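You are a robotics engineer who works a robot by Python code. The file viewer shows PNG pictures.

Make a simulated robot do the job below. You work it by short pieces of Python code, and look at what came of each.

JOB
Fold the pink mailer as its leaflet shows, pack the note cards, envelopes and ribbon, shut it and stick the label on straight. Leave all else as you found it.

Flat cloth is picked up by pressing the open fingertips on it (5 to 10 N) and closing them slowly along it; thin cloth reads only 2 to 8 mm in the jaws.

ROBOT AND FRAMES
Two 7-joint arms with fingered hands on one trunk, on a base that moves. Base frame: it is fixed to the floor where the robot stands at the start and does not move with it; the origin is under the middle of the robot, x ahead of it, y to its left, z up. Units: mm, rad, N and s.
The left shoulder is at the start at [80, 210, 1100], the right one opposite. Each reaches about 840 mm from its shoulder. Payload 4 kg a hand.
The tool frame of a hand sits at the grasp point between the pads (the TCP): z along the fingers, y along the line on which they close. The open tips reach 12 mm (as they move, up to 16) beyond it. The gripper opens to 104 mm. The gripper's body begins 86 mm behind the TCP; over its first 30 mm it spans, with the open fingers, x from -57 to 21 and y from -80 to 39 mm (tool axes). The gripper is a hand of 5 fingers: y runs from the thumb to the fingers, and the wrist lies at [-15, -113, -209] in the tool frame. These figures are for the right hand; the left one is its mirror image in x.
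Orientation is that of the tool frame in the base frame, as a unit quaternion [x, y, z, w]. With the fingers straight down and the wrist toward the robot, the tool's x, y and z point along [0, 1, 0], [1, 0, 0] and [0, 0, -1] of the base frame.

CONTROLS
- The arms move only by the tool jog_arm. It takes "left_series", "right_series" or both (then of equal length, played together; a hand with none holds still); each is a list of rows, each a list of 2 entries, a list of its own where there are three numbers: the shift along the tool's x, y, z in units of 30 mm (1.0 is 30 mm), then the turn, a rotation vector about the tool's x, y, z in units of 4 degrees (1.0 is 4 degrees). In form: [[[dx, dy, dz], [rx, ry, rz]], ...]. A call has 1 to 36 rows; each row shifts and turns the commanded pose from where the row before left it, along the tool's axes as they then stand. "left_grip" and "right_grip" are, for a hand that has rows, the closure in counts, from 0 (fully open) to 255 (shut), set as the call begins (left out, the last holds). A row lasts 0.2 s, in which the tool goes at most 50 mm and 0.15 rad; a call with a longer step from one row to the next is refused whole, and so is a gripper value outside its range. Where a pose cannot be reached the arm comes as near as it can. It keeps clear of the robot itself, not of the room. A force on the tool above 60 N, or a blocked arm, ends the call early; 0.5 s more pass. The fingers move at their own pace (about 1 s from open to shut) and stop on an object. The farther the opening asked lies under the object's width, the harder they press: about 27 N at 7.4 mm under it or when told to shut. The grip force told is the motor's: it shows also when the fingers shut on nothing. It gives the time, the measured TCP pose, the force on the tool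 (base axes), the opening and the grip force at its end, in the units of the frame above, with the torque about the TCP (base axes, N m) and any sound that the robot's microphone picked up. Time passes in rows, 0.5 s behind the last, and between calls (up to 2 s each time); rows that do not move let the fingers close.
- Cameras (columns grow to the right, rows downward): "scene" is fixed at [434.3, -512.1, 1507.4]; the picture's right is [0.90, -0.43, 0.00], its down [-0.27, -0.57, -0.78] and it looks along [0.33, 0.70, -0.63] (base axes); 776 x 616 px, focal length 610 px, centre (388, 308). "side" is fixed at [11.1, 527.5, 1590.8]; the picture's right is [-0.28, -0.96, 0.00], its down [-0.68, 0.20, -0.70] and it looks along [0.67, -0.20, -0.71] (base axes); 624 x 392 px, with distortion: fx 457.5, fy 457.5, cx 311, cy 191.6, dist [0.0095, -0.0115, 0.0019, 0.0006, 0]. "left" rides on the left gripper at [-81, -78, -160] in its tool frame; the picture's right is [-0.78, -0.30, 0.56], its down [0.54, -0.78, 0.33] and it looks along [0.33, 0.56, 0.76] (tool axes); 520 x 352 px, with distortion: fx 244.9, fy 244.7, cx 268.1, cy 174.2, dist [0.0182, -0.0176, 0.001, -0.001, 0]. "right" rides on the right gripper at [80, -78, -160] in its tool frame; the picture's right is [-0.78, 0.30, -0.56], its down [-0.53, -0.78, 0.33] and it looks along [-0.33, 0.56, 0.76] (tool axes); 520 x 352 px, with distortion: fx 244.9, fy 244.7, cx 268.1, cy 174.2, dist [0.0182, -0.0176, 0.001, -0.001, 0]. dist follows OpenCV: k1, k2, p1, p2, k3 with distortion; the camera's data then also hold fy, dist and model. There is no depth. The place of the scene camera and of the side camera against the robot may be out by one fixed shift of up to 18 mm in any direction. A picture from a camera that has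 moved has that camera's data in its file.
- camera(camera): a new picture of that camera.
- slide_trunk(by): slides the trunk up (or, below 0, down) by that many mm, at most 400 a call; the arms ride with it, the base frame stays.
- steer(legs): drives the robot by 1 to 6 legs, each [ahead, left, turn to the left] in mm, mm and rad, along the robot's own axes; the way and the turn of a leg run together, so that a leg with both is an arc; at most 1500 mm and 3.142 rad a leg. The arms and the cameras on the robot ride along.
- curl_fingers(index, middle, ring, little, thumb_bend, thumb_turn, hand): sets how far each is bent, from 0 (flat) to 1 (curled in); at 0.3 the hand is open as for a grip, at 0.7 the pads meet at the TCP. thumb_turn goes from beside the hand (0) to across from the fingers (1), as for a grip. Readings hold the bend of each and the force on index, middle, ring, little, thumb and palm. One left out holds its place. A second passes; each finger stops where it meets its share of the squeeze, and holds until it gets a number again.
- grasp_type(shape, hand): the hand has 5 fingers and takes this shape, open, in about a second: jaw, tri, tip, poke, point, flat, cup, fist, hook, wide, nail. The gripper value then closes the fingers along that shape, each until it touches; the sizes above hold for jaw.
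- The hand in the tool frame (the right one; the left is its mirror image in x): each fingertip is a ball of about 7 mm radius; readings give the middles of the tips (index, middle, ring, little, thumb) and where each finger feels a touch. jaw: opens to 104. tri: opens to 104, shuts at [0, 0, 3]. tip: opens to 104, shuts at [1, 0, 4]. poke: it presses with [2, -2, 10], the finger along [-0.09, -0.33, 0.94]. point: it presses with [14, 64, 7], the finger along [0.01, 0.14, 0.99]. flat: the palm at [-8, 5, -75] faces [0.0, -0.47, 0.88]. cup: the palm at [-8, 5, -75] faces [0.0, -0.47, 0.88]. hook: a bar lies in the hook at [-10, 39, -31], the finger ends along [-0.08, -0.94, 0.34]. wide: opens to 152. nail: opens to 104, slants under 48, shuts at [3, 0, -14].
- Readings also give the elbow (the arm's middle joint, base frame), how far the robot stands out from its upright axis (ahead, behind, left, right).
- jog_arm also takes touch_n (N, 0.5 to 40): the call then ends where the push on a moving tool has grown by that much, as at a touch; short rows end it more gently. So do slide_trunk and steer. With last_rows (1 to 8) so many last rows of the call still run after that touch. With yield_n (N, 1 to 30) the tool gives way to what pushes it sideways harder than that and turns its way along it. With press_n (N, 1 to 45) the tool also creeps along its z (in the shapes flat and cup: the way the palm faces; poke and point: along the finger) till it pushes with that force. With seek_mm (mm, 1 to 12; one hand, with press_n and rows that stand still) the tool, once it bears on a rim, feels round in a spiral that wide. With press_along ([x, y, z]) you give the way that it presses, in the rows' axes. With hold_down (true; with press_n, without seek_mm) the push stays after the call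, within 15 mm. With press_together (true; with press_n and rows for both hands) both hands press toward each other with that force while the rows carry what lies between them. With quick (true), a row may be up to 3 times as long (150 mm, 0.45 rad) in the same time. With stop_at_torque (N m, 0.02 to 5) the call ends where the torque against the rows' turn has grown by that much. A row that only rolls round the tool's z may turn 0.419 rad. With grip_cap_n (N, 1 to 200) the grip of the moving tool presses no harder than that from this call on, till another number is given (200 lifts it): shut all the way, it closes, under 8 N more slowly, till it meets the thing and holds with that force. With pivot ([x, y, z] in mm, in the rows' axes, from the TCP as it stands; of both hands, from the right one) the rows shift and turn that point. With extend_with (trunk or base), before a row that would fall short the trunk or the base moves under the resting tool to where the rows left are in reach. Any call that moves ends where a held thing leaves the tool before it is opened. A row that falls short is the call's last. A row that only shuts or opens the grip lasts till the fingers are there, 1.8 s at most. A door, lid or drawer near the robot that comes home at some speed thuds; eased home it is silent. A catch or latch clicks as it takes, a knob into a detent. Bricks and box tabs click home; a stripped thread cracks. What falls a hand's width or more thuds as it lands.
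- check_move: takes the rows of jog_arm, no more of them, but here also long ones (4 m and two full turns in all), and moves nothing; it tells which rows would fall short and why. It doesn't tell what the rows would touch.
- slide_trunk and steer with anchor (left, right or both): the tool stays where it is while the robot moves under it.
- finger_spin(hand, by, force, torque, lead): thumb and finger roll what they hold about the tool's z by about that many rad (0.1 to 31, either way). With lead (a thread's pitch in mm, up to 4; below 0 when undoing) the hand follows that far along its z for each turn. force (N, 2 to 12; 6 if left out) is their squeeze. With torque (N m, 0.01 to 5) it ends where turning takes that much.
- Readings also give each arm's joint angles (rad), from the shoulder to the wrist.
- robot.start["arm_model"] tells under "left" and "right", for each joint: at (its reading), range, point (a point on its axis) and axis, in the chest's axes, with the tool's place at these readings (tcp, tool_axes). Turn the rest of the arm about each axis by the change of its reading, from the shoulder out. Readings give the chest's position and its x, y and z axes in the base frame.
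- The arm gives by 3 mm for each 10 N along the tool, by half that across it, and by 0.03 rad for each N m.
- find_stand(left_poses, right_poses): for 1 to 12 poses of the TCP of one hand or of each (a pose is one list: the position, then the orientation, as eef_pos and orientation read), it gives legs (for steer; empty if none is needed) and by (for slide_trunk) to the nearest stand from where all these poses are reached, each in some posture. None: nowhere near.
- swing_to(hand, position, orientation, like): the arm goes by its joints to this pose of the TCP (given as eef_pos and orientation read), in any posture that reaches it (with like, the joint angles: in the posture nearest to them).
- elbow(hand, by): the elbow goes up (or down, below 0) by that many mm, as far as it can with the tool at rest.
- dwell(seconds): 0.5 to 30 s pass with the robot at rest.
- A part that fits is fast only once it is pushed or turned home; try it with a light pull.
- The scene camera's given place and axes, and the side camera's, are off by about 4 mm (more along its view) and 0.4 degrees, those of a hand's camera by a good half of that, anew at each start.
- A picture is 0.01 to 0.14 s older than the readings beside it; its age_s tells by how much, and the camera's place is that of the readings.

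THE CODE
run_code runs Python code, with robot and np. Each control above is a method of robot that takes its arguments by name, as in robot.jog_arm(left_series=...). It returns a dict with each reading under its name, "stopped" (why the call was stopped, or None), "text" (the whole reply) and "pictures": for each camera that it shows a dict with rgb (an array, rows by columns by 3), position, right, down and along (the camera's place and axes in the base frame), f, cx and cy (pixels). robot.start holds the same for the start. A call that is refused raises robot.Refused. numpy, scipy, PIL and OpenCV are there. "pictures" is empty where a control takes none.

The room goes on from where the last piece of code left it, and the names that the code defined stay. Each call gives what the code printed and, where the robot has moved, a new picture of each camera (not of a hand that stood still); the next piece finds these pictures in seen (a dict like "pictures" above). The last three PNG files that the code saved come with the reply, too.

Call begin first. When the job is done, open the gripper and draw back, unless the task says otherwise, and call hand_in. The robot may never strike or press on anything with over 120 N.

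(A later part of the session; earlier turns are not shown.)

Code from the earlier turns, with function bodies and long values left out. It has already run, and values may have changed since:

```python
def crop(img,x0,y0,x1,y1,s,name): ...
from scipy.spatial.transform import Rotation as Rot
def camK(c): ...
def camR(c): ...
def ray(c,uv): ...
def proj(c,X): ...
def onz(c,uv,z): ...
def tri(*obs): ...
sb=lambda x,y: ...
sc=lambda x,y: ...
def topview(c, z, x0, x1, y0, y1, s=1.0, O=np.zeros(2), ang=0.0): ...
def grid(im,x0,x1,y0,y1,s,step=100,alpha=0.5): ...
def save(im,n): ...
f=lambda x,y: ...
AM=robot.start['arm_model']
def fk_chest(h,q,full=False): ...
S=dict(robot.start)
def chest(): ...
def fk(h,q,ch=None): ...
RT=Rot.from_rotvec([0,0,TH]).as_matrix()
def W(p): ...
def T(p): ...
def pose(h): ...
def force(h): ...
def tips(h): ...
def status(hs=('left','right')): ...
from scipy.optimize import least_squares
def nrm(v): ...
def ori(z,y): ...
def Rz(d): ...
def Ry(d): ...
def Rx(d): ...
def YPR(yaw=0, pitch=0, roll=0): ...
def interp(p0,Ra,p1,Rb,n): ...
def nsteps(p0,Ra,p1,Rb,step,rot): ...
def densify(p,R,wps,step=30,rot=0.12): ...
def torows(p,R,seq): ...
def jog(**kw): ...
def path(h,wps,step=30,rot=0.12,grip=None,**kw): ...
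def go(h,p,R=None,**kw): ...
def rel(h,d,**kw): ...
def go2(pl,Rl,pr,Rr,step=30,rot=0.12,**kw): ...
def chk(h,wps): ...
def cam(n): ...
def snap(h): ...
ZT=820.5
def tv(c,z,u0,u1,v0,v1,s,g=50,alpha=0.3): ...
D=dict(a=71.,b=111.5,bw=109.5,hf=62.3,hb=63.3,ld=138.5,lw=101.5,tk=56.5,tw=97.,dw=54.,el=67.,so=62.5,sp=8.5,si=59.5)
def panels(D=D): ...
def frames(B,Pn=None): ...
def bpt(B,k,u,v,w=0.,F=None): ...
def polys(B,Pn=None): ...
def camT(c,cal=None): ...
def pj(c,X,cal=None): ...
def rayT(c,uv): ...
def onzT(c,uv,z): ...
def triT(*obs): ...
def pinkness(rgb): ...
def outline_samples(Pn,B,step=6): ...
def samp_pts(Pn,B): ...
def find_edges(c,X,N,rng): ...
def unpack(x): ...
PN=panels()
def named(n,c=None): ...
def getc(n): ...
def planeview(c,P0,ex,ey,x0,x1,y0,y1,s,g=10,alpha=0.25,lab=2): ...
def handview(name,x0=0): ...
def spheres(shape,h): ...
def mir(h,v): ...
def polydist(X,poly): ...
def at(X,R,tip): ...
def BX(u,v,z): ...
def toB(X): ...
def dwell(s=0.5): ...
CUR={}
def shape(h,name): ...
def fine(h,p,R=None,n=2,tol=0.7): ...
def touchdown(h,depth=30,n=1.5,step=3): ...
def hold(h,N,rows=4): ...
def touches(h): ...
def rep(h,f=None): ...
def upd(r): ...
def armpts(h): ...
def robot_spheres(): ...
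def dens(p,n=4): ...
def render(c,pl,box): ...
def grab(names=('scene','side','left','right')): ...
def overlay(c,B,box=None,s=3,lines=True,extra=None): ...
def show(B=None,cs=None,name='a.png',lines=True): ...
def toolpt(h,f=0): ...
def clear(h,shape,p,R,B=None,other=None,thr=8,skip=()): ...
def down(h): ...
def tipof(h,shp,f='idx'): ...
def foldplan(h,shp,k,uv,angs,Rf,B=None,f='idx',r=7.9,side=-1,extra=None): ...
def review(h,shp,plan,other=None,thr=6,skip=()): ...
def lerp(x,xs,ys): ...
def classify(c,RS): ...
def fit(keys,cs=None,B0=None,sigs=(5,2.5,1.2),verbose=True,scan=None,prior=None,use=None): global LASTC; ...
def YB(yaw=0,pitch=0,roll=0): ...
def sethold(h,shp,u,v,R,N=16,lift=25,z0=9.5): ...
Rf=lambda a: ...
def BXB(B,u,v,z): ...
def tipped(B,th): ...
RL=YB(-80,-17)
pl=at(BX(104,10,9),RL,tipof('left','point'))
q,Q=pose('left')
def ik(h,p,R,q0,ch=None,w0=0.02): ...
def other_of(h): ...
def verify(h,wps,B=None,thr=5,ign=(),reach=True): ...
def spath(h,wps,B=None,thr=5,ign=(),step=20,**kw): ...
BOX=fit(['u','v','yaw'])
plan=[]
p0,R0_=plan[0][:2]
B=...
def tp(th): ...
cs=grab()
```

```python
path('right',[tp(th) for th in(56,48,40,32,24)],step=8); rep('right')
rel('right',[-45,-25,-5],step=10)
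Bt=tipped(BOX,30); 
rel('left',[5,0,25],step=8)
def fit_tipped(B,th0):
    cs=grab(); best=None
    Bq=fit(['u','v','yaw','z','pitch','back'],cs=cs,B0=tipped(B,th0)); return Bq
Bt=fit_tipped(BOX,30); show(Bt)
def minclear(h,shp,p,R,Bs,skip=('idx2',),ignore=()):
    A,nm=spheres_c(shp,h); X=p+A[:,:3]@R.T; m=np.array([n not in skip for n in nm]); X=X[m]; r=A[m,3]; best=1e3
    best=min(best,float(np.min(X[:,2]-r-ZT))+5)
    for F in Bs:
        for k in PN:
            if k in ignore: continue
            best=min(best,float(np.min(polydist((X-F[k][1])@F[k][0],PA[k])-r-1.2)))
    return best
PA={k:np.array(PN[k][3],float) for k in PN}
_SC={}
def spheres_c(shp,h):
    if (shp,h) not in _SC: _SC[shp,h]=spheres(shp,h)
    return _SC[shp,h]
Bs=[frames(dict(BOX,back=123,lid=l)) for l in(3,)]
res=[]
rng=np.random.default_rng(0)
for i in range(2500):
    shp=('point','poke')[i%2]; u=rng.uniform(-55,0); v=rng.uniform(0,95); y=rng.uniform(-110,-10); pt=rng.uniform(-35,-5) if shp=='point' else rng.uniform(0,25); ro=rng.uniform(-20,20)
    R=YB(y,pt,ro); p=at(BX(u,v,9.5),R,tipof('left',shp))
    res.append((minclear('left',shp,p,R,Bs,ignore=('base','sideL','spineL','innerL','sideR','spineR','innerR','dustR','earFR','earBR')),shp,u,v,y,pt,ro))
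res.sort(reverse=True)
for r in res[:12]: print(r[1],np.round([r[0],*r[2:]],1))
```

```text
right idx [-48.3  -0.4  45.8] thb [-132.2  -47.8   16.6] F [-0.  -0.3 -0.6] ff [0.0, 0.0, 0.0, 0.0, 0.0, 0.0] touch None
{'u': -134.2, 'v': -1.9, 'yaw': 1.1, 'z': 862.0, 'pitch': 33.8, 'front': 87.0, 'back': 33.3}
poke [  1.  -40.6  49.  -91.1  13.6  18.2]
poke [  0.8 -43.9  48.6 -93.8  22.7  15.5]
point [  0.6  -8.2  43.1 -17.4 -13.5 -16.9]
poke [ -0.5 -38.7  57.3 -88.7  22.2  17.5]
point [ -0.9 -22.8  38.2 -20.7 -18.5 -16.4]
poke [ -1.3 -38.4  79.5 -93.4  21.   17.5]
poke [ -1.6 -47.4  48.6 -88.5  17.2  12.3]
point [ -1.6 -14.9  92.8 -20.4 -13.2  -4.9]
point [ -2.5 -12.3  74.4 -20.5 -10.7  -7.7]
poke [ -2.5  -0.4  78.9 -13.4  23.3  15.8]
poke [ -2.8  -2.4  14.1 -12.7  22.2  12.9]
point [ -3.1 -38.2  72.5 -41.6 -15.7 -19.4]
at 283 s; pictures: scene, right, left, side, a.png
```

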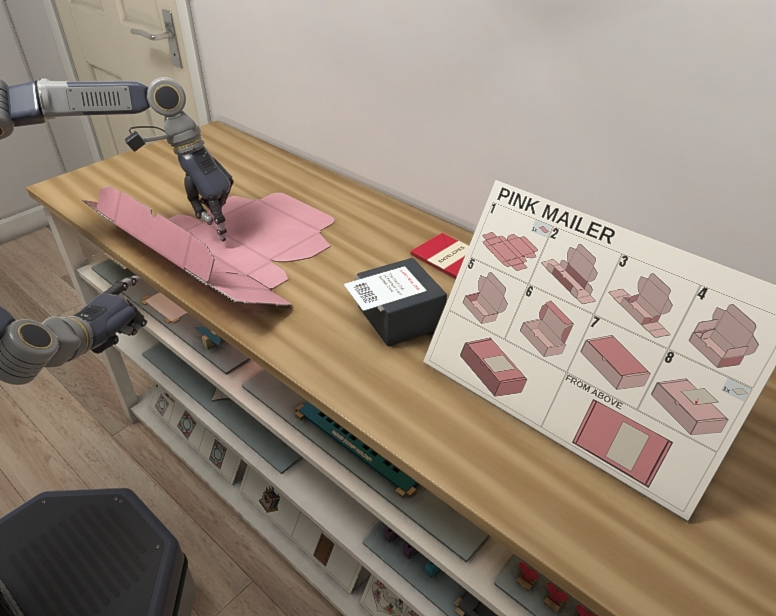

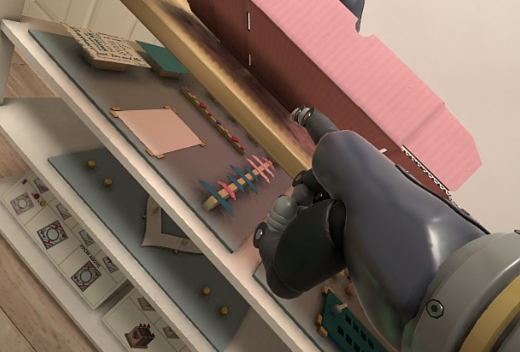

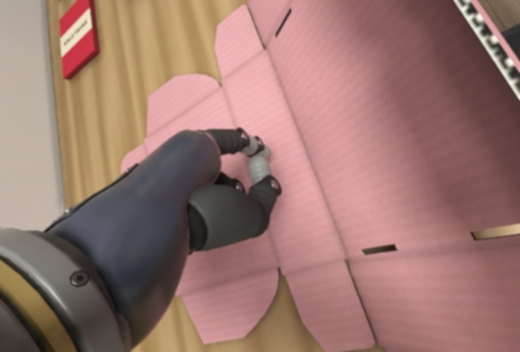

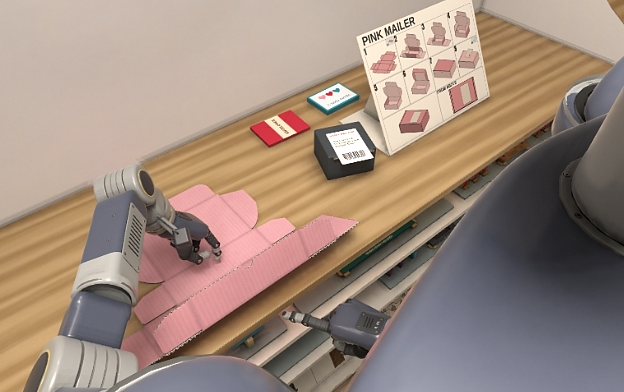

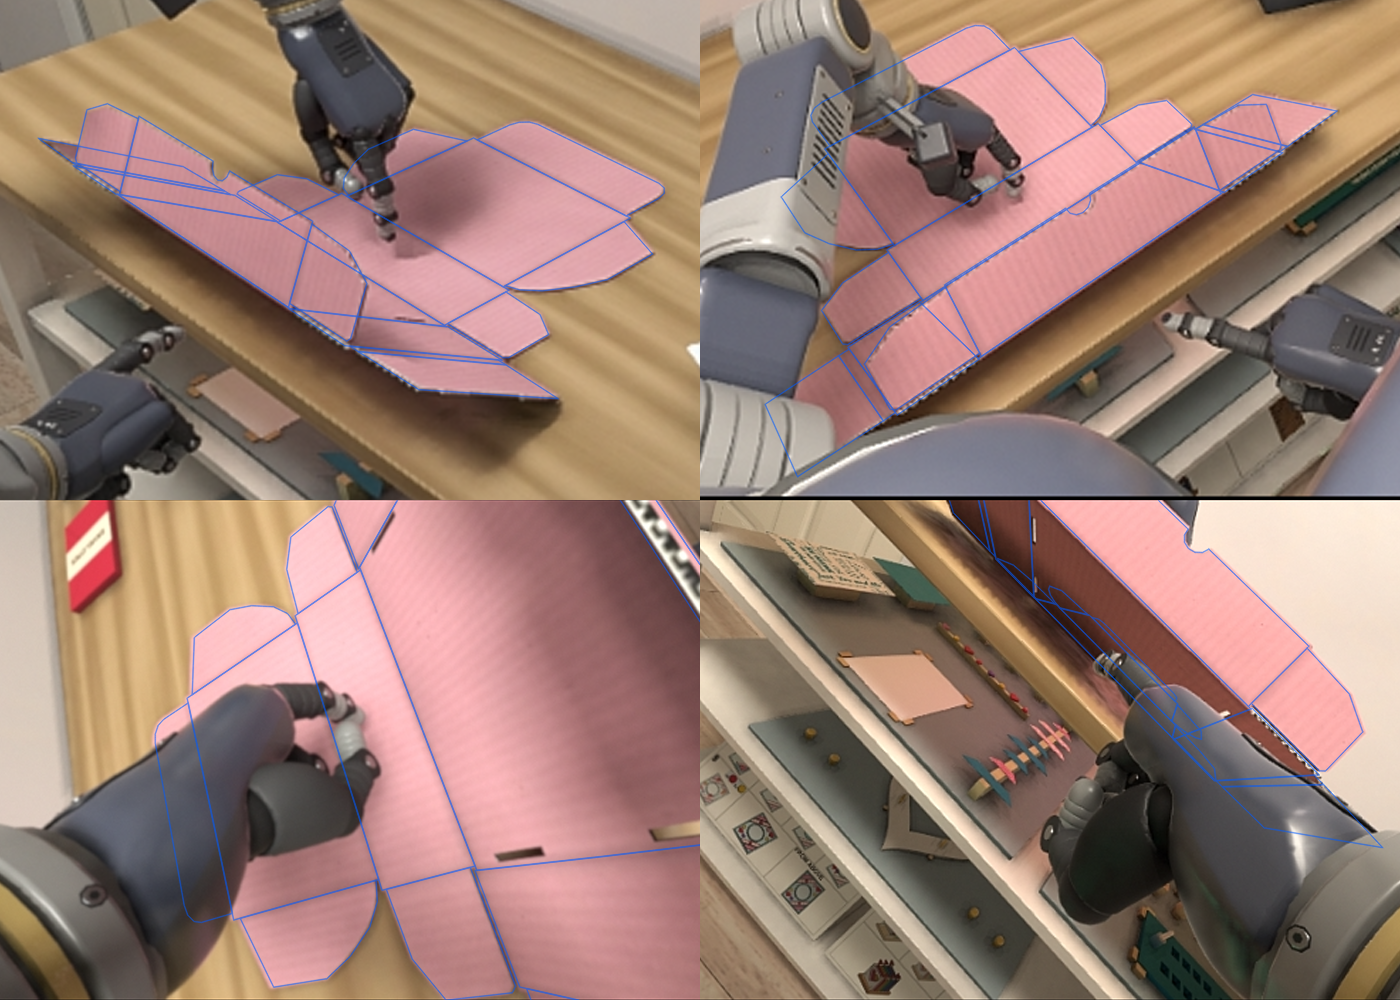

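```python
hp=bpt(Bt,'base',D['a'],0); print(hp)
BOX.update(yaw=Bt['yaw'],u=float(hp[0]-D['a']),v=float(hp[1]-D['a']*np.radians(Bt['yaw'])),back=30.)
shape('left','long') if False else None
Bend=dict(BOX,back=123,lid=17)
for (u,v,y,pt) in [(-10,-150,70,-15),(-10,-165,70,-15),(0,-165,80,-12),(-20,-160,60,-12),(-20,-168,80,-12)]:
    R=YB(y,pt); p=at(BX(u,v,9.5),R,tipof('right','point')); print((u,v,y,pt),clear('right','point',p,R,Bend,thr=20,skip=('idx2',)))
RH=YB(70,-14); ph=at(BX(-12,-163,9.5),RH,tipof('right','point'))
lead=lambda a: {'lid':lerp(a,[30,65],[-3,15])}
Rf=lambda a: YB(lerp(a,[30,60,90,123],[-80,-85,-100,-100]),lerp(a,[30,60,90,123],[27,25,10,0]),lerp(a,[30,90],[0,0]))
plan=foldplan('left','long','lid',(72+140,75),[30,40,50,60,70,80,90,100,110,123],Rf,extra=lead,r=8.3)
review('left','long',plan,('right','point',ph,RH))
for p,R,B,a in plan: print(a,[np.round(x,2) for x in ik('left',p,R,S['left_joint angles'])])
```

```text
[-74.7   -0.83 822.11]
(-10, -150, 70, -15) {'table': ('idx1', 15.9), 'dustR': ('idx0', -6.0), 'sideR': ('idx1', 14.0)}
(-10, -165, 70, -15) {'table': ('idx1', 15.9), 'dustR': ('idx0', 8.2), 'sideR': ('idx1', 14.0), 'spineR': ('idx1', 15.4), 'innerR': ('idx1', 19.7)}
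(0, -165, 80, -12) {'table': ('idx1', 15.8), 'dustR': ('idx0', 15.1), 'sideR': ('idx1', 13.9), 'spineR': ('idx1', 15.0), 'innerR': ('idx1', 19.1)}
(-20, -160, 60, -12) {'table': ('idx1', 15.8), 'dustR': ('idx0', 8.7), 'sideR': ('idx1', 13.9), 'spineR': ('idx1', 17.1)}
(-20, -168, 80, -12) {'table': ('idx1', 15.8), 'dustR': ('idx0', 16.0), 'sideR': ('idx1', 13.9), 'spineR': ('idx1', 14.3), 'innerR': ('idx1', 17.5)}
30 [ 48. 153. 814.] {'lid': ('idx1', -8.3), 'dustL': ('mid0', -7.7)}
40 [ 48. 154. 821.] {'lid': ('idx1', -8.2), 'dustL': ('idx1', -7.7)}
50 [ 47. 154. 828.] {'lid': ('idx1', -7.8), 'dustL': ('idx1', -8.1)}
60 [ 45. 155. 835.] {'lid': ('idx1', -7.3), 'dustL': ('idx1', -8.5)}
70 [ 50. 159. 844.] {'lid': ('idx1', -7.1), 'dustL': ('idx1', -8.2)}
80 [ 57. 163. 852.] {'lid': ('idx1', -8.0), 'dustL': ('idx1', -8.3)}
90 [ 65. 165. 860.] {'lid': ('idx1', -8.4), 'dustL': ('idx1', -7.9)}
100 [ 65. 167. 865.] {'lid': ('idx1', -8.1), 'dustL': ('idx1', -6.6)}
110 [ 66. 169. 870.] {'lid': ('idx1', -7.9), 'dustL': ('idx1', -5.4)}
123 [ 66. 171. 876.] {'lid': ('idx1', -8.3), 'dustL': ('idx1', -3.8)}
30 [array([ 0.24,  0.99, -0.55,  0.03,  1.71, -1.2 , -2.11]), np.float64(28.73), np.float64(0.16), np.float64(0.0)]
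40 [array([ 0.23,  1.  , -0.57,  0.03,  1.7 , -1.23, -2.11]), np.float64(28.18), np.float64(0.16), np.float64(0.0)]
50 [array([ 0.23,  1.02, -0.6 ,  0.03,  1.71, -1.25, -2.1 ]), np.float64(27.55), np.float64(0.16), np.float64(0.0)]
60 [array([ 0.23,  1.04, -0.62,  0.03,  1.7 , -1.28, -2.09]), np.float64(26.85), np.float64(0.15), np.float64(0.0)]
70 [array([ 0.21,  1.08, -0.68,  0.03,  1.66, -1.3 , -2.08]), np.float64(28.66), np.float64(0.16), np.float64(0.0)]
80 [array([ 0.19,  1.13, -0.74,  0.03,  1.61, -1.31, -2.07]), np.float64(31.8), np.float64(0.18), np.float64(0.0)]
90 [array([ 0.16,  1.16, -0.71,  0.03,  1.48, -1.32, -2.08]), np.float64(34.66), np.float64(0.2), np.float64(0.0)]
100 [array([ 0.15,  1.18, -0.7 ,  0.03,  1.43, -1.31, -2.05]), np.float64(31.78), np.float64(0.18), np.float64(0.0)]
110 [array([ 0.13,  1.19, -0.68,  0.03,  1.36, -1.31, -2.03]), np.float64(28.99), np.float64(0.17), np.float64(0.0)]
123 [array([ 0.11,  1.21, -0.59,  0.03,  1.22, -1.31, -1.99]), np.float64(25.53), np.float64(0.15), np.float64(0.0)]
at 283 s; pictures: none, as the robot has not moved
```

```python
def mkplan(h,shp,state,k,uv,angs,Rf,f='idx',r=8.3,side=-1):
    out=[]
    for a in angs:
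        B=state(a); q=uv(a) if callable(uv) else uv
        X=bpt(B,k,q[0],q[1],side*r); R=Rf(a) if callable(Rf) else Rf
        out.append((at(X,R,tipof(h,shp,f)),R,B,a))
    return out
st=lambda a: dict(BOX,back=a,lid=lerp(a,[30,65],[-3,15]))
plan=mkplan('left','long',st,'lid',(72+140,75),[30,40,50,60,70,80,90,100,110,123],Rf)
review('left','long',plan,('right','point',ph,RH))
c,Rc=chest(); ch2=(c+RT@np.array([80,0,0.]),Rc)
for p,R,B,a in plan: print(a,[np.round(x,2) for x in ik('left',p,R,S['left_joint angles'],ch2)])
q,Q=pose('right')
spath('right',[(q+[-10,-60,60],Q),(np.array([-230,-330,990.]),YPR(45,0))],B=Bt)
q,Q=pose('left')
spath('left',[(q+[20,0,50],Q),(np.array([-60,250,1000.]),YPR(-60,5))],B=Bt)
shape('right','point'); shape('left','long'); status()
```

```text
30 [ 48. 153. 814.] {'lid': ('idx1', -8.3), 'dustL': ('mid0', -7.7)}
40 [ 34. 153. 842.] {'lid': ('idx1', -7.9), 'dustL': ('idx1', -8.1)}
50 [ 15. 154. 865.] {'lid': ('idx1', -6.5), 'dustL': ('idx1', -8.6)}
60 [-10. 154. 883.] {'lid': ('idx1', -4.3), 'dustL': ('idx0', -9.2)}
70 [-29. 158. 900.] {'lid': ('idx1', -0.7), 'dustL': ('thb2', -4.7)}
80 [-46. 161. 911.] {'lid': ('idx2', 0.4), 'dustL': ('thb2', -2.3)}
90 [-62. 163. 919.] {'lid': ('idx2', 0.4), 'dustL': ('thb2', 2.1)}
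100 [-86. 164. 920.] {'lid': ('idx2', 0.4), 'dustL': ('thb2', 1.7)}
110 [-108.  166.  917.] {'lid': ('idx2', 0.4), 'dustL': ('thb2', 2.2)}
123 [-135.  167.  907.] {'lid': ('idx2', 0.4), 'dustL': ('thb2', 4.3)}
30 [array([ 0.29,  0.93, -0.38,  0.03,  1.52, -1.38, -2.16]), np.float64(0.35), np.float64(0.0), np.float64(0.0)]
40 [array([ 0.45,  0.79, -0.65,  0.45,  1.62, -1.4 , -1.93]), np.float64(0.0), np.float64(0.0), np.float64(0.41)]
50 [array([ 0.59,  0.74, -0.82,  0.69,  1.66, -1.4 , -1.8 ]), np.float64(0.0), np.float64(0.0), np.float64(0.6)]
60 [array([ 0.73,  0.71, -0.97,  0.89,  1.68, -1.41, -1.71]), np.float64(0.0), np.float64(0.0), np.float64(0.6)]
70 [array([ 0.82,  0.77, -1.15,  1.02,  1.71, -1.42, -1.63]), np.float64(0.0), np.float64(0.0), np.float64(0.59)]
80 [array([ 0.86,  0.85, -1.28,  1.12,  1.72, -1.42, -1.57]), np.float64(0.0), np.float64(0.0), np.float64(0.58)]
90 [array([ 0.89,  0.92, -1.39,  1.22,  1.72, -1.42, -1.54]), np.float64(0.0), np.float64(0.0), np.float64(0.58)]
100 [array([ 0.97,  0.91, -1.46,  1.36,  1.67, -1.4 , -1.46]), np.float64(0.0), np.float64(0.0), np.float64(0.61)]
110 [array([ 1.05,  0.9 , -1.54,  1.47,  1.61, -1.37, -1.39]), np.float64(0.0), np.float64(0.0), np.float64(0.63)]
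123 [array([ 1.13,  0.89, -1.63,  1.59,  1.51, -1.35, -1.32]), np.float64(0.0), np.float64(0.0), np.float64(0.66)]
left p [-59.8 252.2 999.6] z [ 0.05 -0.08 -1.  ] y [ 0.5  -0.86  0.09] F [-0.3  0.2 -0.9] ff [0.1, 0.0, 0.0, 0.0, 0.0, 0.0] w 51.2 q [ 0.82  0.81 -0.75  1.32  1.19 -1.53 -0.99]
right p [-233.  -328.5  990.7] z [ 0.  0. -1.] y [0.71 0.71 0.  ] F [ 0.5 -0.4  0. ] ff [0.0, 0.1, 0.1, 0.0, 0.0, 0.1] w 96.0 q [ 1.11  0.33 -0.39  1.89  0.86 -1.98 -1.07]
t 299.3 stopped None
at 299 s; pictures: scene, right, left, side
```

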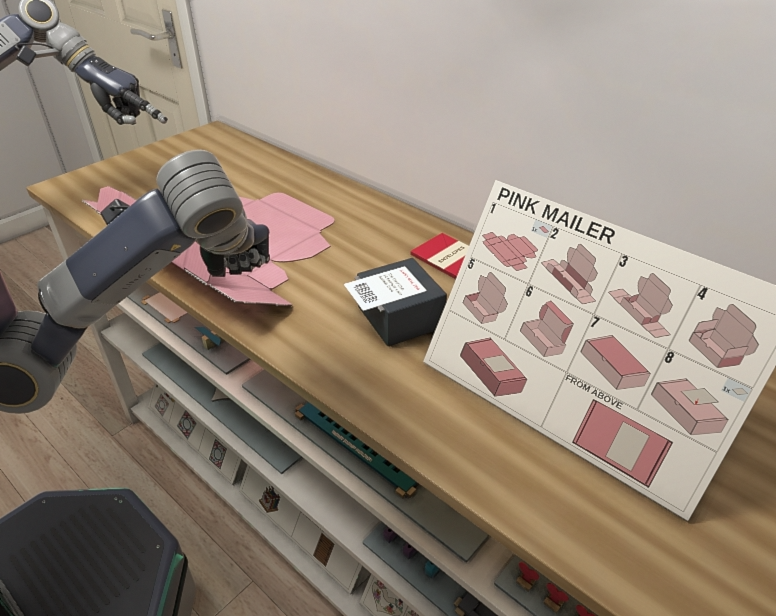

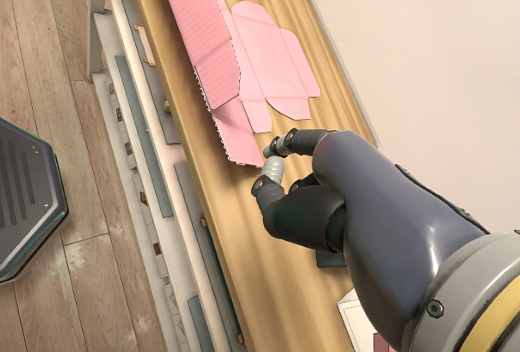

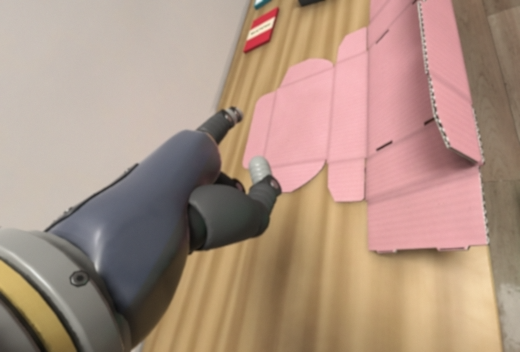

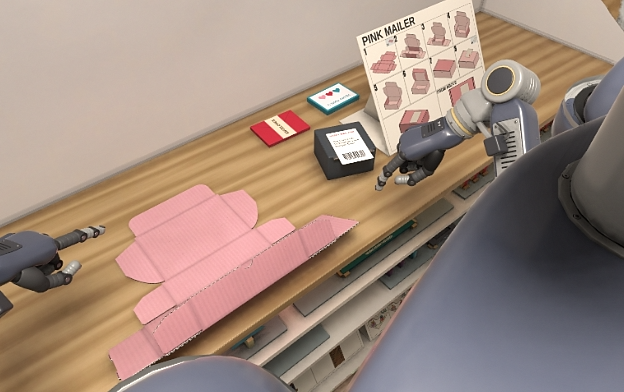

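```python
r=upd(robot.steer(legs=[[70,0,0]])); print(r['stopped'],S['robot x, y, heading'])
r=upd(robot.slide_trunk(by=-50)); status()
def contact_shift(h,shp,p,R,B,ks,n,lo=-40,hi=10):
    A,nm=spheres_c(shp,h); F=frames(B)
    def f(s):
        X=p+s*n+A[:,:3]@R.T; best=1e3
        for k in ks:
            L=(X-F[k][1])@F[k][0]; d=polydist(L,PA[k]); flat=polydist(L*[1,1,0],PA[k])
            d=np.where((flat<1e-6)&(L[:,2]>0)&(L[:,2]<40),-d,d)
            best=min(best,float(np.min(d-A[:,3]-1.2)))
        return best
    s=lo
    while s<hi and f(s+1)>0: s+=1
    return p+s*n
def mk2(h,shp,state,k,ks,uv,angs,Rf,f='idx'):
    out=[]
    for p,R,B,a in mkplan(h,shp,state,k,uv,angs,Rf,f):
        out.append((contact_shift(h,shp,p,R,B,ks,frames(B)[k][0][:,2]),R,B,a))
    return out
RH=YB(75,-14)
seq=[]
for th in(40,34,28,21,14,7,2):
    B=tipped(BOX,th); B['back']=33; seq.append((at(bpt(B,'sideR',-8,-163,8.3),RH,tipof('right','point')),RH))
for (p,R),th in zip(seq,(34,34,28,21,14,7,2)):
    B=tipped(BOX,th); B['back']=33; print(th,clear('right','point',p,R,B,skip=('idx2',),thr=12))
print(chk('right',[(seq[0][0]+[30,0,70],RH)]+seq))
```

```text
None [130.7, 357.6, 0.391]
left p [ 10.2 252.2 951.7] z [ 0.05 -0.08 -1.  ] y [ 0.5  -0.86  0.09] F [-0.2 -0.6  0.6] ff [0.1, 0.0, 0.0, 0.0, 0.0, 0.0] w 50.8 q [ 0.82  0.81 -0.75  1.32  1.19 -1.53 -0.98]
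right p [-162.3 -327.4  941.4] z [ 0.01  0.   -1.  ] y [0.71 0.71 0.  ] F [0.  0.5 0.3] ff [0.1, 0.1, 0.0, 0.0, 0.0, 0.0] w 96.0 q [ 1.11  0.33 -0.38  1.9   0.86 -1.98 -1.07]
t 302.1 stopped None
34 {}
34 {'sideR': ('idx1', 11.4)}
28 {}
21 {}
14 {}
7 {}
2 {}
every row is in reach
right fingertips at the last pose, as now bent (base frame): [[546.0, 352.0, 833.0], [578.0, 301.0, 906.0], [592.0, 302.0, 912.0], [604.0, 305.0, 916.0], [545.0, 327.0, 867.0]]
at 302 s; pictures: scene, right, left, side
```

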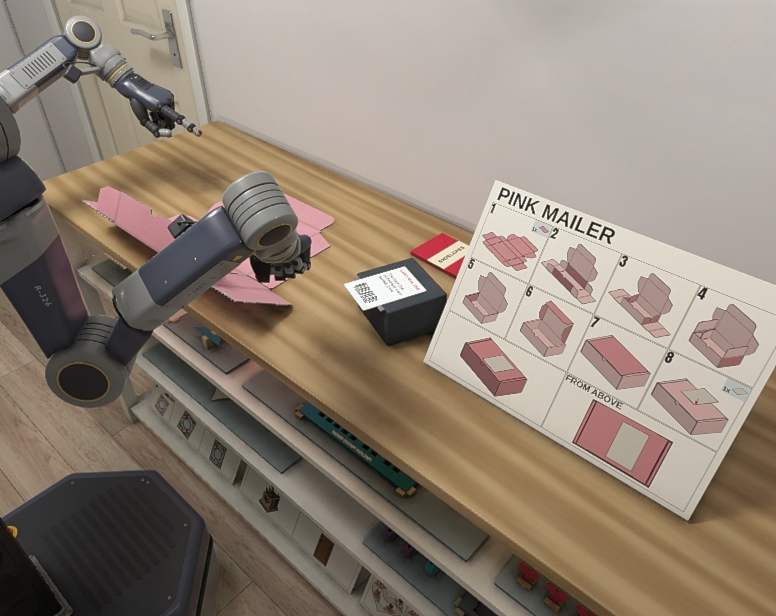

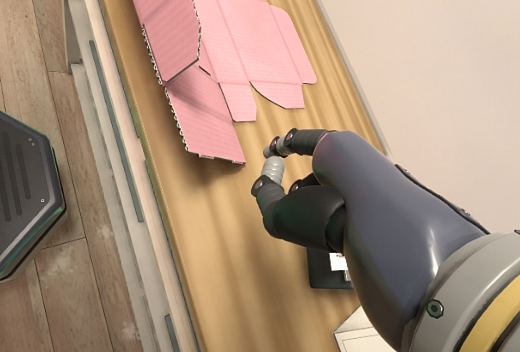

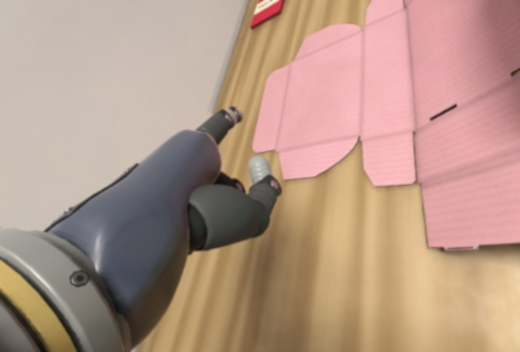

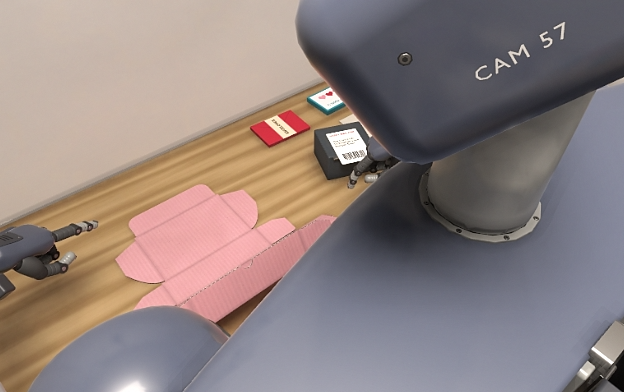

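```python
def status(hs=('left','right')):
    for h in hs:
        p,R=pose(h); print(h,'p',p.round(1),'z',R[:,2],'y',R[:,1],'F',force(h).round(1),'ff',S[h+'_finger forces'],'w',S[h+'_gripper_width'],'q',np.round(S[h+'_joint angles'],2),'elbow',T(S[h+'_elbow']).round())
    print('t',S['t'],'stopped',S.get('stopped'))
spath('right',[(seq[0][0]+[30,-10,50],RH),seq[0]],B=Bt)
path('right',seq[1:],step=6); rep('right'); status(['right'])
touchdown('right',depth=15); hold('right',17,rows=5); rep('right')
BOX['back']=28.
BOX=fit(['u','v','yaw','back','lid']); show()
```

```text
right idx [  -6.6 -159.9   15.4] thb [ -16.2 -183.2   49.2] F [ 0.1  0.2 -1.3] ff [0.1, 0.1, 0.1, 0.1, 0.0, 0.0] touch None
right p [-150.9 -224.7  851.3] z [-0.06 -0.23 -0.97] y [ 0.23  0.94 -0.24] F [ 0.1  0.2 -1.3] ff [0.1, 0.1, 0.1, 0.1, 0.0, 0.0] w 96.0 q [ 1.15  0.34 -1.08  1.77  0.71 -1.79 -1.2 ] elbow [-428. -295.  962.]
t 307.7 stopped None
STOPPED stopped in row 4 (right hand): the force on the tool changed by as much as was asked; the commanded pose now lies on the row's line, as far along as the tool got
right idx [  -6.6 -158.1    8.5] thb [ -16.5 -182.4   41.6] F [-1.4 -3.2 15. ] ff [16.1, 0.1, 0.0, 0.1, 0.1, 0.0] touch [[11.7, 69.2, 5.0], None, None, None, None]
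{'u': -147.4, 'v': -3.9, 'yaw': 1.4, 'z': 821.5, 'front': 87.0, 'back': 31.0, 'lid': 1.5}
at 310 s; pictures: scene, right, side, a.png
```

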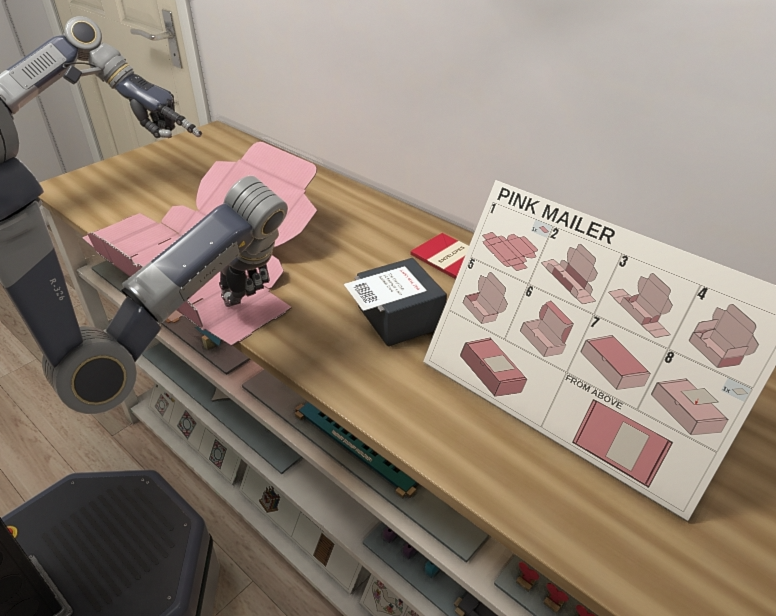

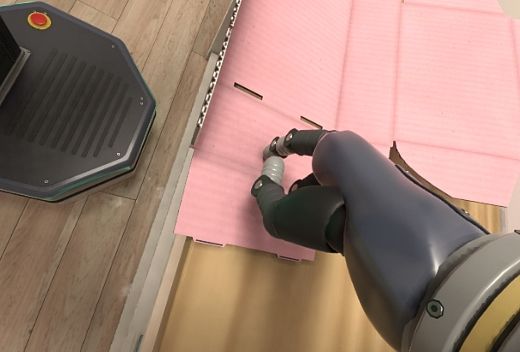

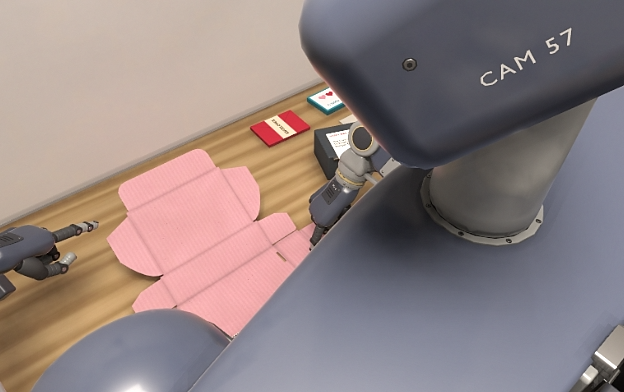

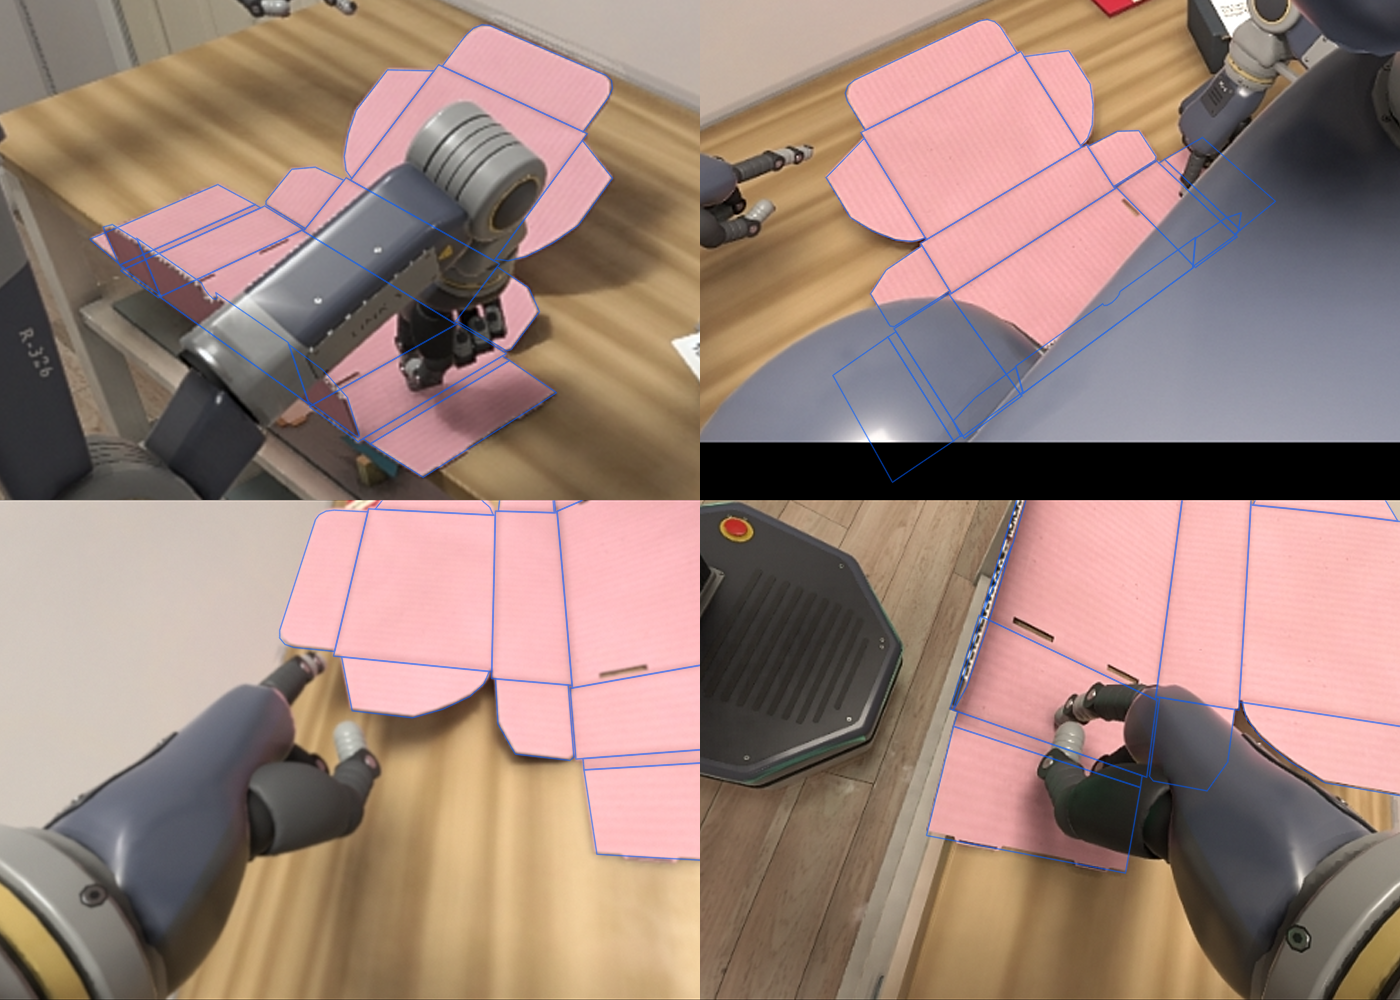

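```python
st=lambda a: dict(BOX,back=a,lid=lerp(a,[31,65],[1,16]))
Rf=lambda a: YB(lerp(a,[31,60,90,123],[-88,-92,-105,-105]),lerp(a,[31,50,70,90,123],[28,33,28,15,5]))
plan=mk2('left','long',st,'lid',('lid','dustL'),lambda a:(72+lerp(a,[31,60],[160,145]),lerp(a,[31,70],[85,65])),[31,38,46,54,62,70,78,86,94,102,110,117,122],Rf)
review('left','long',plan,other_of('left'),thr=8)
p0,R0_=plan[0][:2]; p0=p0+[3,0,-5]
print(clear('right','point',*pose('right'),st(123),thr=20,skip=('idx2',)))
pre=[(p0+[0,110,60],R0_),(p0+[0,100,0],R0_),(p0,R0_)]
print(verify('left',pre,thr=2)); print(chk('left',pre+[(p,R) for p,R,_,_ in plan]))
```

```text
31 [ 78. 161. 819.] {'dustL': ('idx0', 0.4)}
38 [ 63. 155. 839.] {'lid': ('idx1', 6.1), 'dustL': ('idx0', 1.0)}
46 [ 41. 147. 857.] {'lid': ('idx1', 3.3), 'dustL': ('idx0', 1.3)}
54 [ 18. 142. 872.] {'lid': ('idx1', 1.6), 'dustL': ('idx0', 1.2)}
62 [ -6. 140. 884.] {'lid': ('idx1', 0.9), 'dustL': ('idx1', 1.4)}
70 [-23. 136. 894.] {'lid': ('idx2', 0.4), 'dustL': ('thb2', 2.1)}
78 [-38. 141. 904.] {'lid': ('idx2', 0.4), 'dustL': ('thb2', 2.3)}
86 [-52. 144. 913.] {'lid': ('idx2', 0.4), 'dustL': ('thb2', 4.1)}
94 [-69. 145. 917.] {'lid': ('idx2', 0.4), 'dustL': ('thb2', 4.8)}
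102 [-88. 147. 916.] {'lid': ('idx2', 0.4), 'dustL': ('thb2', 3.8)}
110 [-107.  148.  912.] {'lid': ('idx2', 0.4), 'dustL': ('thb2', 3.3)}
117 [-122.  149.  907.] {'lid': ('idx2', 0.4), 'dustL': ('thb2', 3.3)}
122 [-132.  150.  902.] {'lid': ('idx2', 0.4), 'dustL': ('thb2', 3.6)}
{'table': ('idx1', 13.3), 'dustR': ('idx0', 8.6), 'sideR': ('idx1', 11.4), 'spineR': ('idx1', 14.3), 'innerR': ('idx1', 19.8)}
left hand would fall short: row 1, 2, 3 (row 1: joint 4 at its end (1 is at the shoulder); short by 23.0 mm and 0.122 rad; the last pose is in reach with the trunk moved by -100.0 mm; with extend_with the robot looks for a place from which the rows are in reach)
False
left hand would fall short: row 1, 2, 3, 4, 5 (row 1: joint 4 at its end (1 is at the shoulder); short by 23.0 mm and 0.122 rad; another posture of the arm reaches the last pose; with extend_with the robot looks for a place from which the rows are in reach)
left fingertips at the last pose, as now bent (base frame): [[447.0, 553.0, 935.0], [452.0, 660.0, 957.0], [467.0, 666.0, 963.0], [479.0, 668.0, 967.0], [432.0, 616.0, 931.0]]
at 310 s; pictures: scene, side
```

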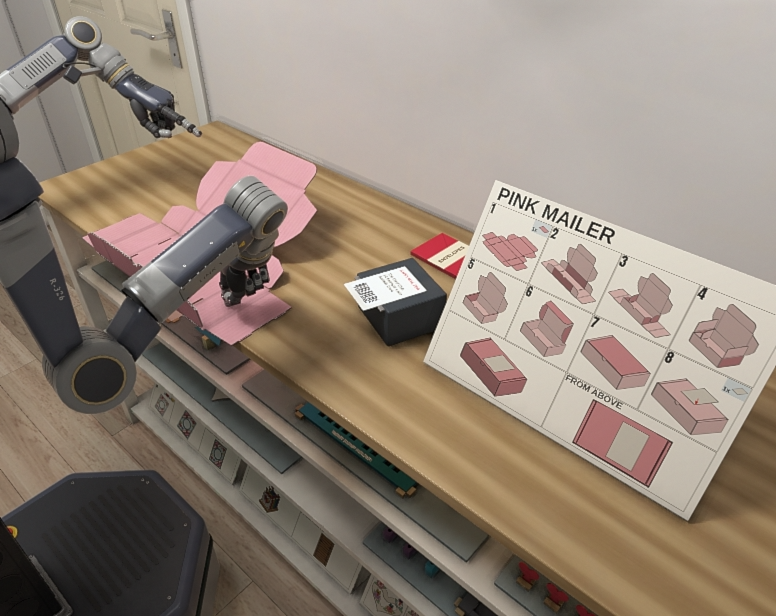

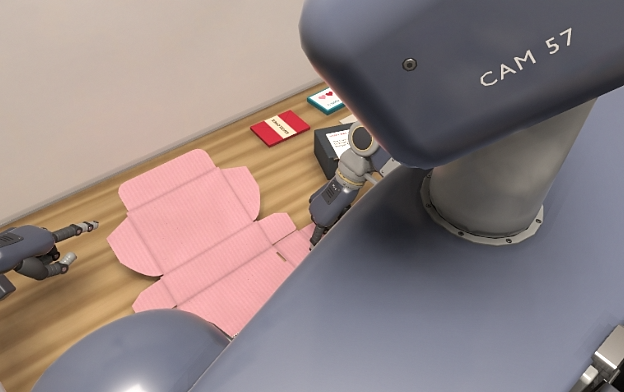

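```python
Rf=lambda a: YB(lerp(a,[31,46,62,90,123],[-68,-78,-92,-105,-105]),lerp(a,[31,50,70,90,123],[27,33,28,15,5]))
plan=mk2('left','long',st,'lid',('lid','dustL'),lambda a:(72+lerp(a,[31,60],[165,145]),lerp(a,[31,46,70],[112,95,65])),[31,38,46,54,62,70,78,86,94,102,110,117,122],Rf)
review('left','long',plan,other_of('left'),thr=8)
p0,R0_=plan[0][:2]; p0=p0+[3,0,-4]
pre=[(p0+[-25,75,70],R0_),(p0+[-22,70,0],R0_),(p0,R0_)]
print(verify('left',pre,thr=2)); print(chk('left',pre+[(p,R) for p,R,_,_ in plan]))
```

```text
31 [ 59. 187. 817.] {'dustL': ('idx0', 0.7)}
38 [ 50. 178. 835.] {'dustL': ('idx0', 0.5)}
46 [ 36. 166. 853.] {'dustL': ('idx0', 1.2)}
54 [ 17. 155. 870.] {'lid': ('idx1', 7.1), 'dustL': ('idx0', 1.3)}
62 [ -7. 146. 884.] {'lid': ('idx1', 0.7), 'dustL': ('idx1', 0.8)}
70 [-24. 137. 894.] {'lid': ('idx2', 0.4), 'dustL': ('thb2', 1.4)}
78 [-38. 141. 904.] {'lid': ('idx2', 0.4), 'dustL': ('thb2', 1.9)}
86 [-52. 144. 913.] {'lid': ('idx2', 0.4), 'dustL': ('thb2', 4.0)}
94 [-69. 145. 917.] {'lid': ('idx2', 0.4), 'dustL': ('thb2', 4.8)}
102 [-88. 147. 916.] {'lid': ('idx2', 0.4), 'dustL': ('thb2', 3.8)}
110 [-107.  148.  912.] {'lid': ('idx2', 0.4), 'dustL': ('thb2', 3.3)}
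117 [-122.  149.  907.] {'lid': ('idx2', 0.4), 'dustL': ('thb2', 3.3)}
122 [-132.  150.  902.] {'lid': ('idx2', 0.4), 'dustL': ('thb2', 3.6)}
True
every row is in reach
left fingertips at the last pose, as now bent (base frame): [[446.0, 553.0, 935.0], [452.0, 660.0, 957.0], [467.0, 666.0, 963.0], [478.0, 668.0, 967.0], [432.0, 616.0, 931.0]]
at 310 s; pictures: scene, side
```

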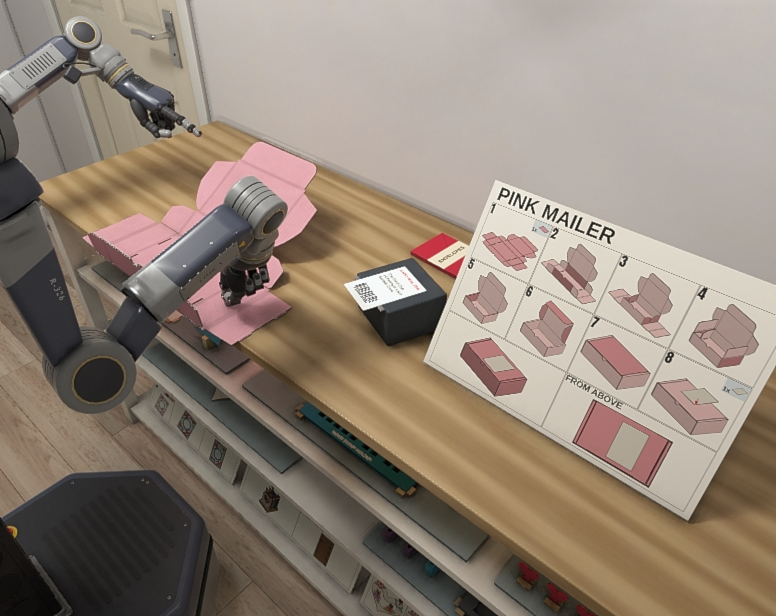

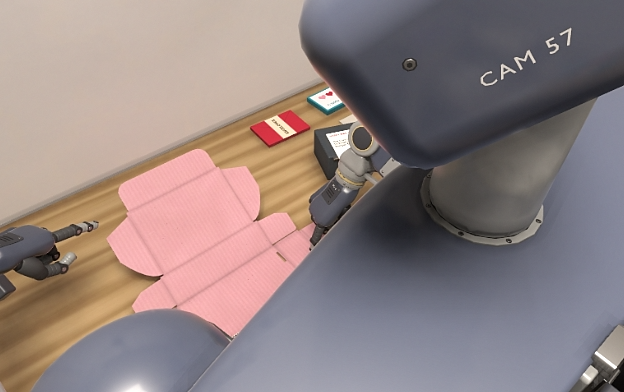

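```python
path('left',pre,step=15); rep('left'); status(['left'])
for p,R,B,a in plan[1:7]:
    go('left',p,R,step=7,rot=0.06); print(a,end=' '); rep('left')
Bq=fit(['u','v','yaw','back','lid','dustL'],B0=B); show(Bq); rep('right')
```

```text
left idx [229.7 112.   56.5] thb [203.3 164.6  29.8] F [ 0.3 -1.2 -0.1] ff [0.1, 0.1, 0.0, 0.1, 0.1, 0.1] touch None
left p [ 61.6 186.9 812.1] z [ 0.17 -0.41 -0.89] y [ 0.35 -0.82  0.45] F [ 0.3 -1.2 -0.1] ff [0.1, 0.1, 0.0, 0.1, 0.1, 0.1] w 50.8 q [ 0.52  0.76 -0.57  0.58  1.57 -1.27 -1.76] elbow [-289.  322. 1019.]
t 313.6 stopped None
38 left idx [213.4 106.5  86. ] thb [191.2 159.5  54.8] F [0.5 1.1 0.1] ff [0.5, 0.1, 0.1, 0.0, 0.0, 0.1] touch [[-16.6, 61.4, -66.9], None, None, None, None]
46 left idx [185.6  93.7 102.5] thb [170.7 148.9  70.2] F [ 1.2  2.  -0.9] ff [0.9, 0.0, 0.0, 0.0, 0.0, 0.0] touch [[-17.9, 52.6, -67.0], None, None, None, None]
54 left idx [158.6  86.6 132.8] thb [151.5 143.1  90.9] F [ 1.3 -0.7 -0.9] ff [0.9, 0.0, 0.0, 0.1, 0.0, 0.0] touch [[-19.9, 68.9, -59.4], None, None, None, None]
62 left idx [129.9  77.8 122. ] thb [126.5 133.3 100.7] F [ 0.9 -0.6  0.8] ff [1.3, 0.1, 0.0, 0.1, 0.0, 0.0] touch [[-19.1, 66.7, -52.7], None, None, None, None]
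70 left idx [110.3  63.3 140.7] thb [109.6 122.9 114.1] F [2.  0.2 0.3] ff [1.5, 0.0, 0.1, 0.1, 0.1, 0.0] touch [[-16.4, 96.8, -25.1], None, None, None, None]
78 left idx [ 94.1  66.7 141.1] thb [ 91.9 128.5 120.7] F [ 1.4 -0.3  0.8] ff [1.5, 0.0, 0.0, 0.0, 0.1, 0.0] touch [[-12.0, 95.9, -22.8], None, None, None, None]
{'u': -159.1, 'v': 0.6, 'yaw': 5.8, 'z': 821.5, 'front': 87.0, 'back': 75.8, 'lid': 6.6, 'dustL': -3.8}
right idx [  -6.5 -153.     7.4] thb [ -16.6 -178.1   41. ] F [-3.   0.6 17.2] ff [16.8, 0.0, 0.1, 0.0, 0.1, 0.0] touch [[11.2, 68.8, 5.2], None, None, None, None]
at 324 s; pictures: scene, left, side, a.png
```

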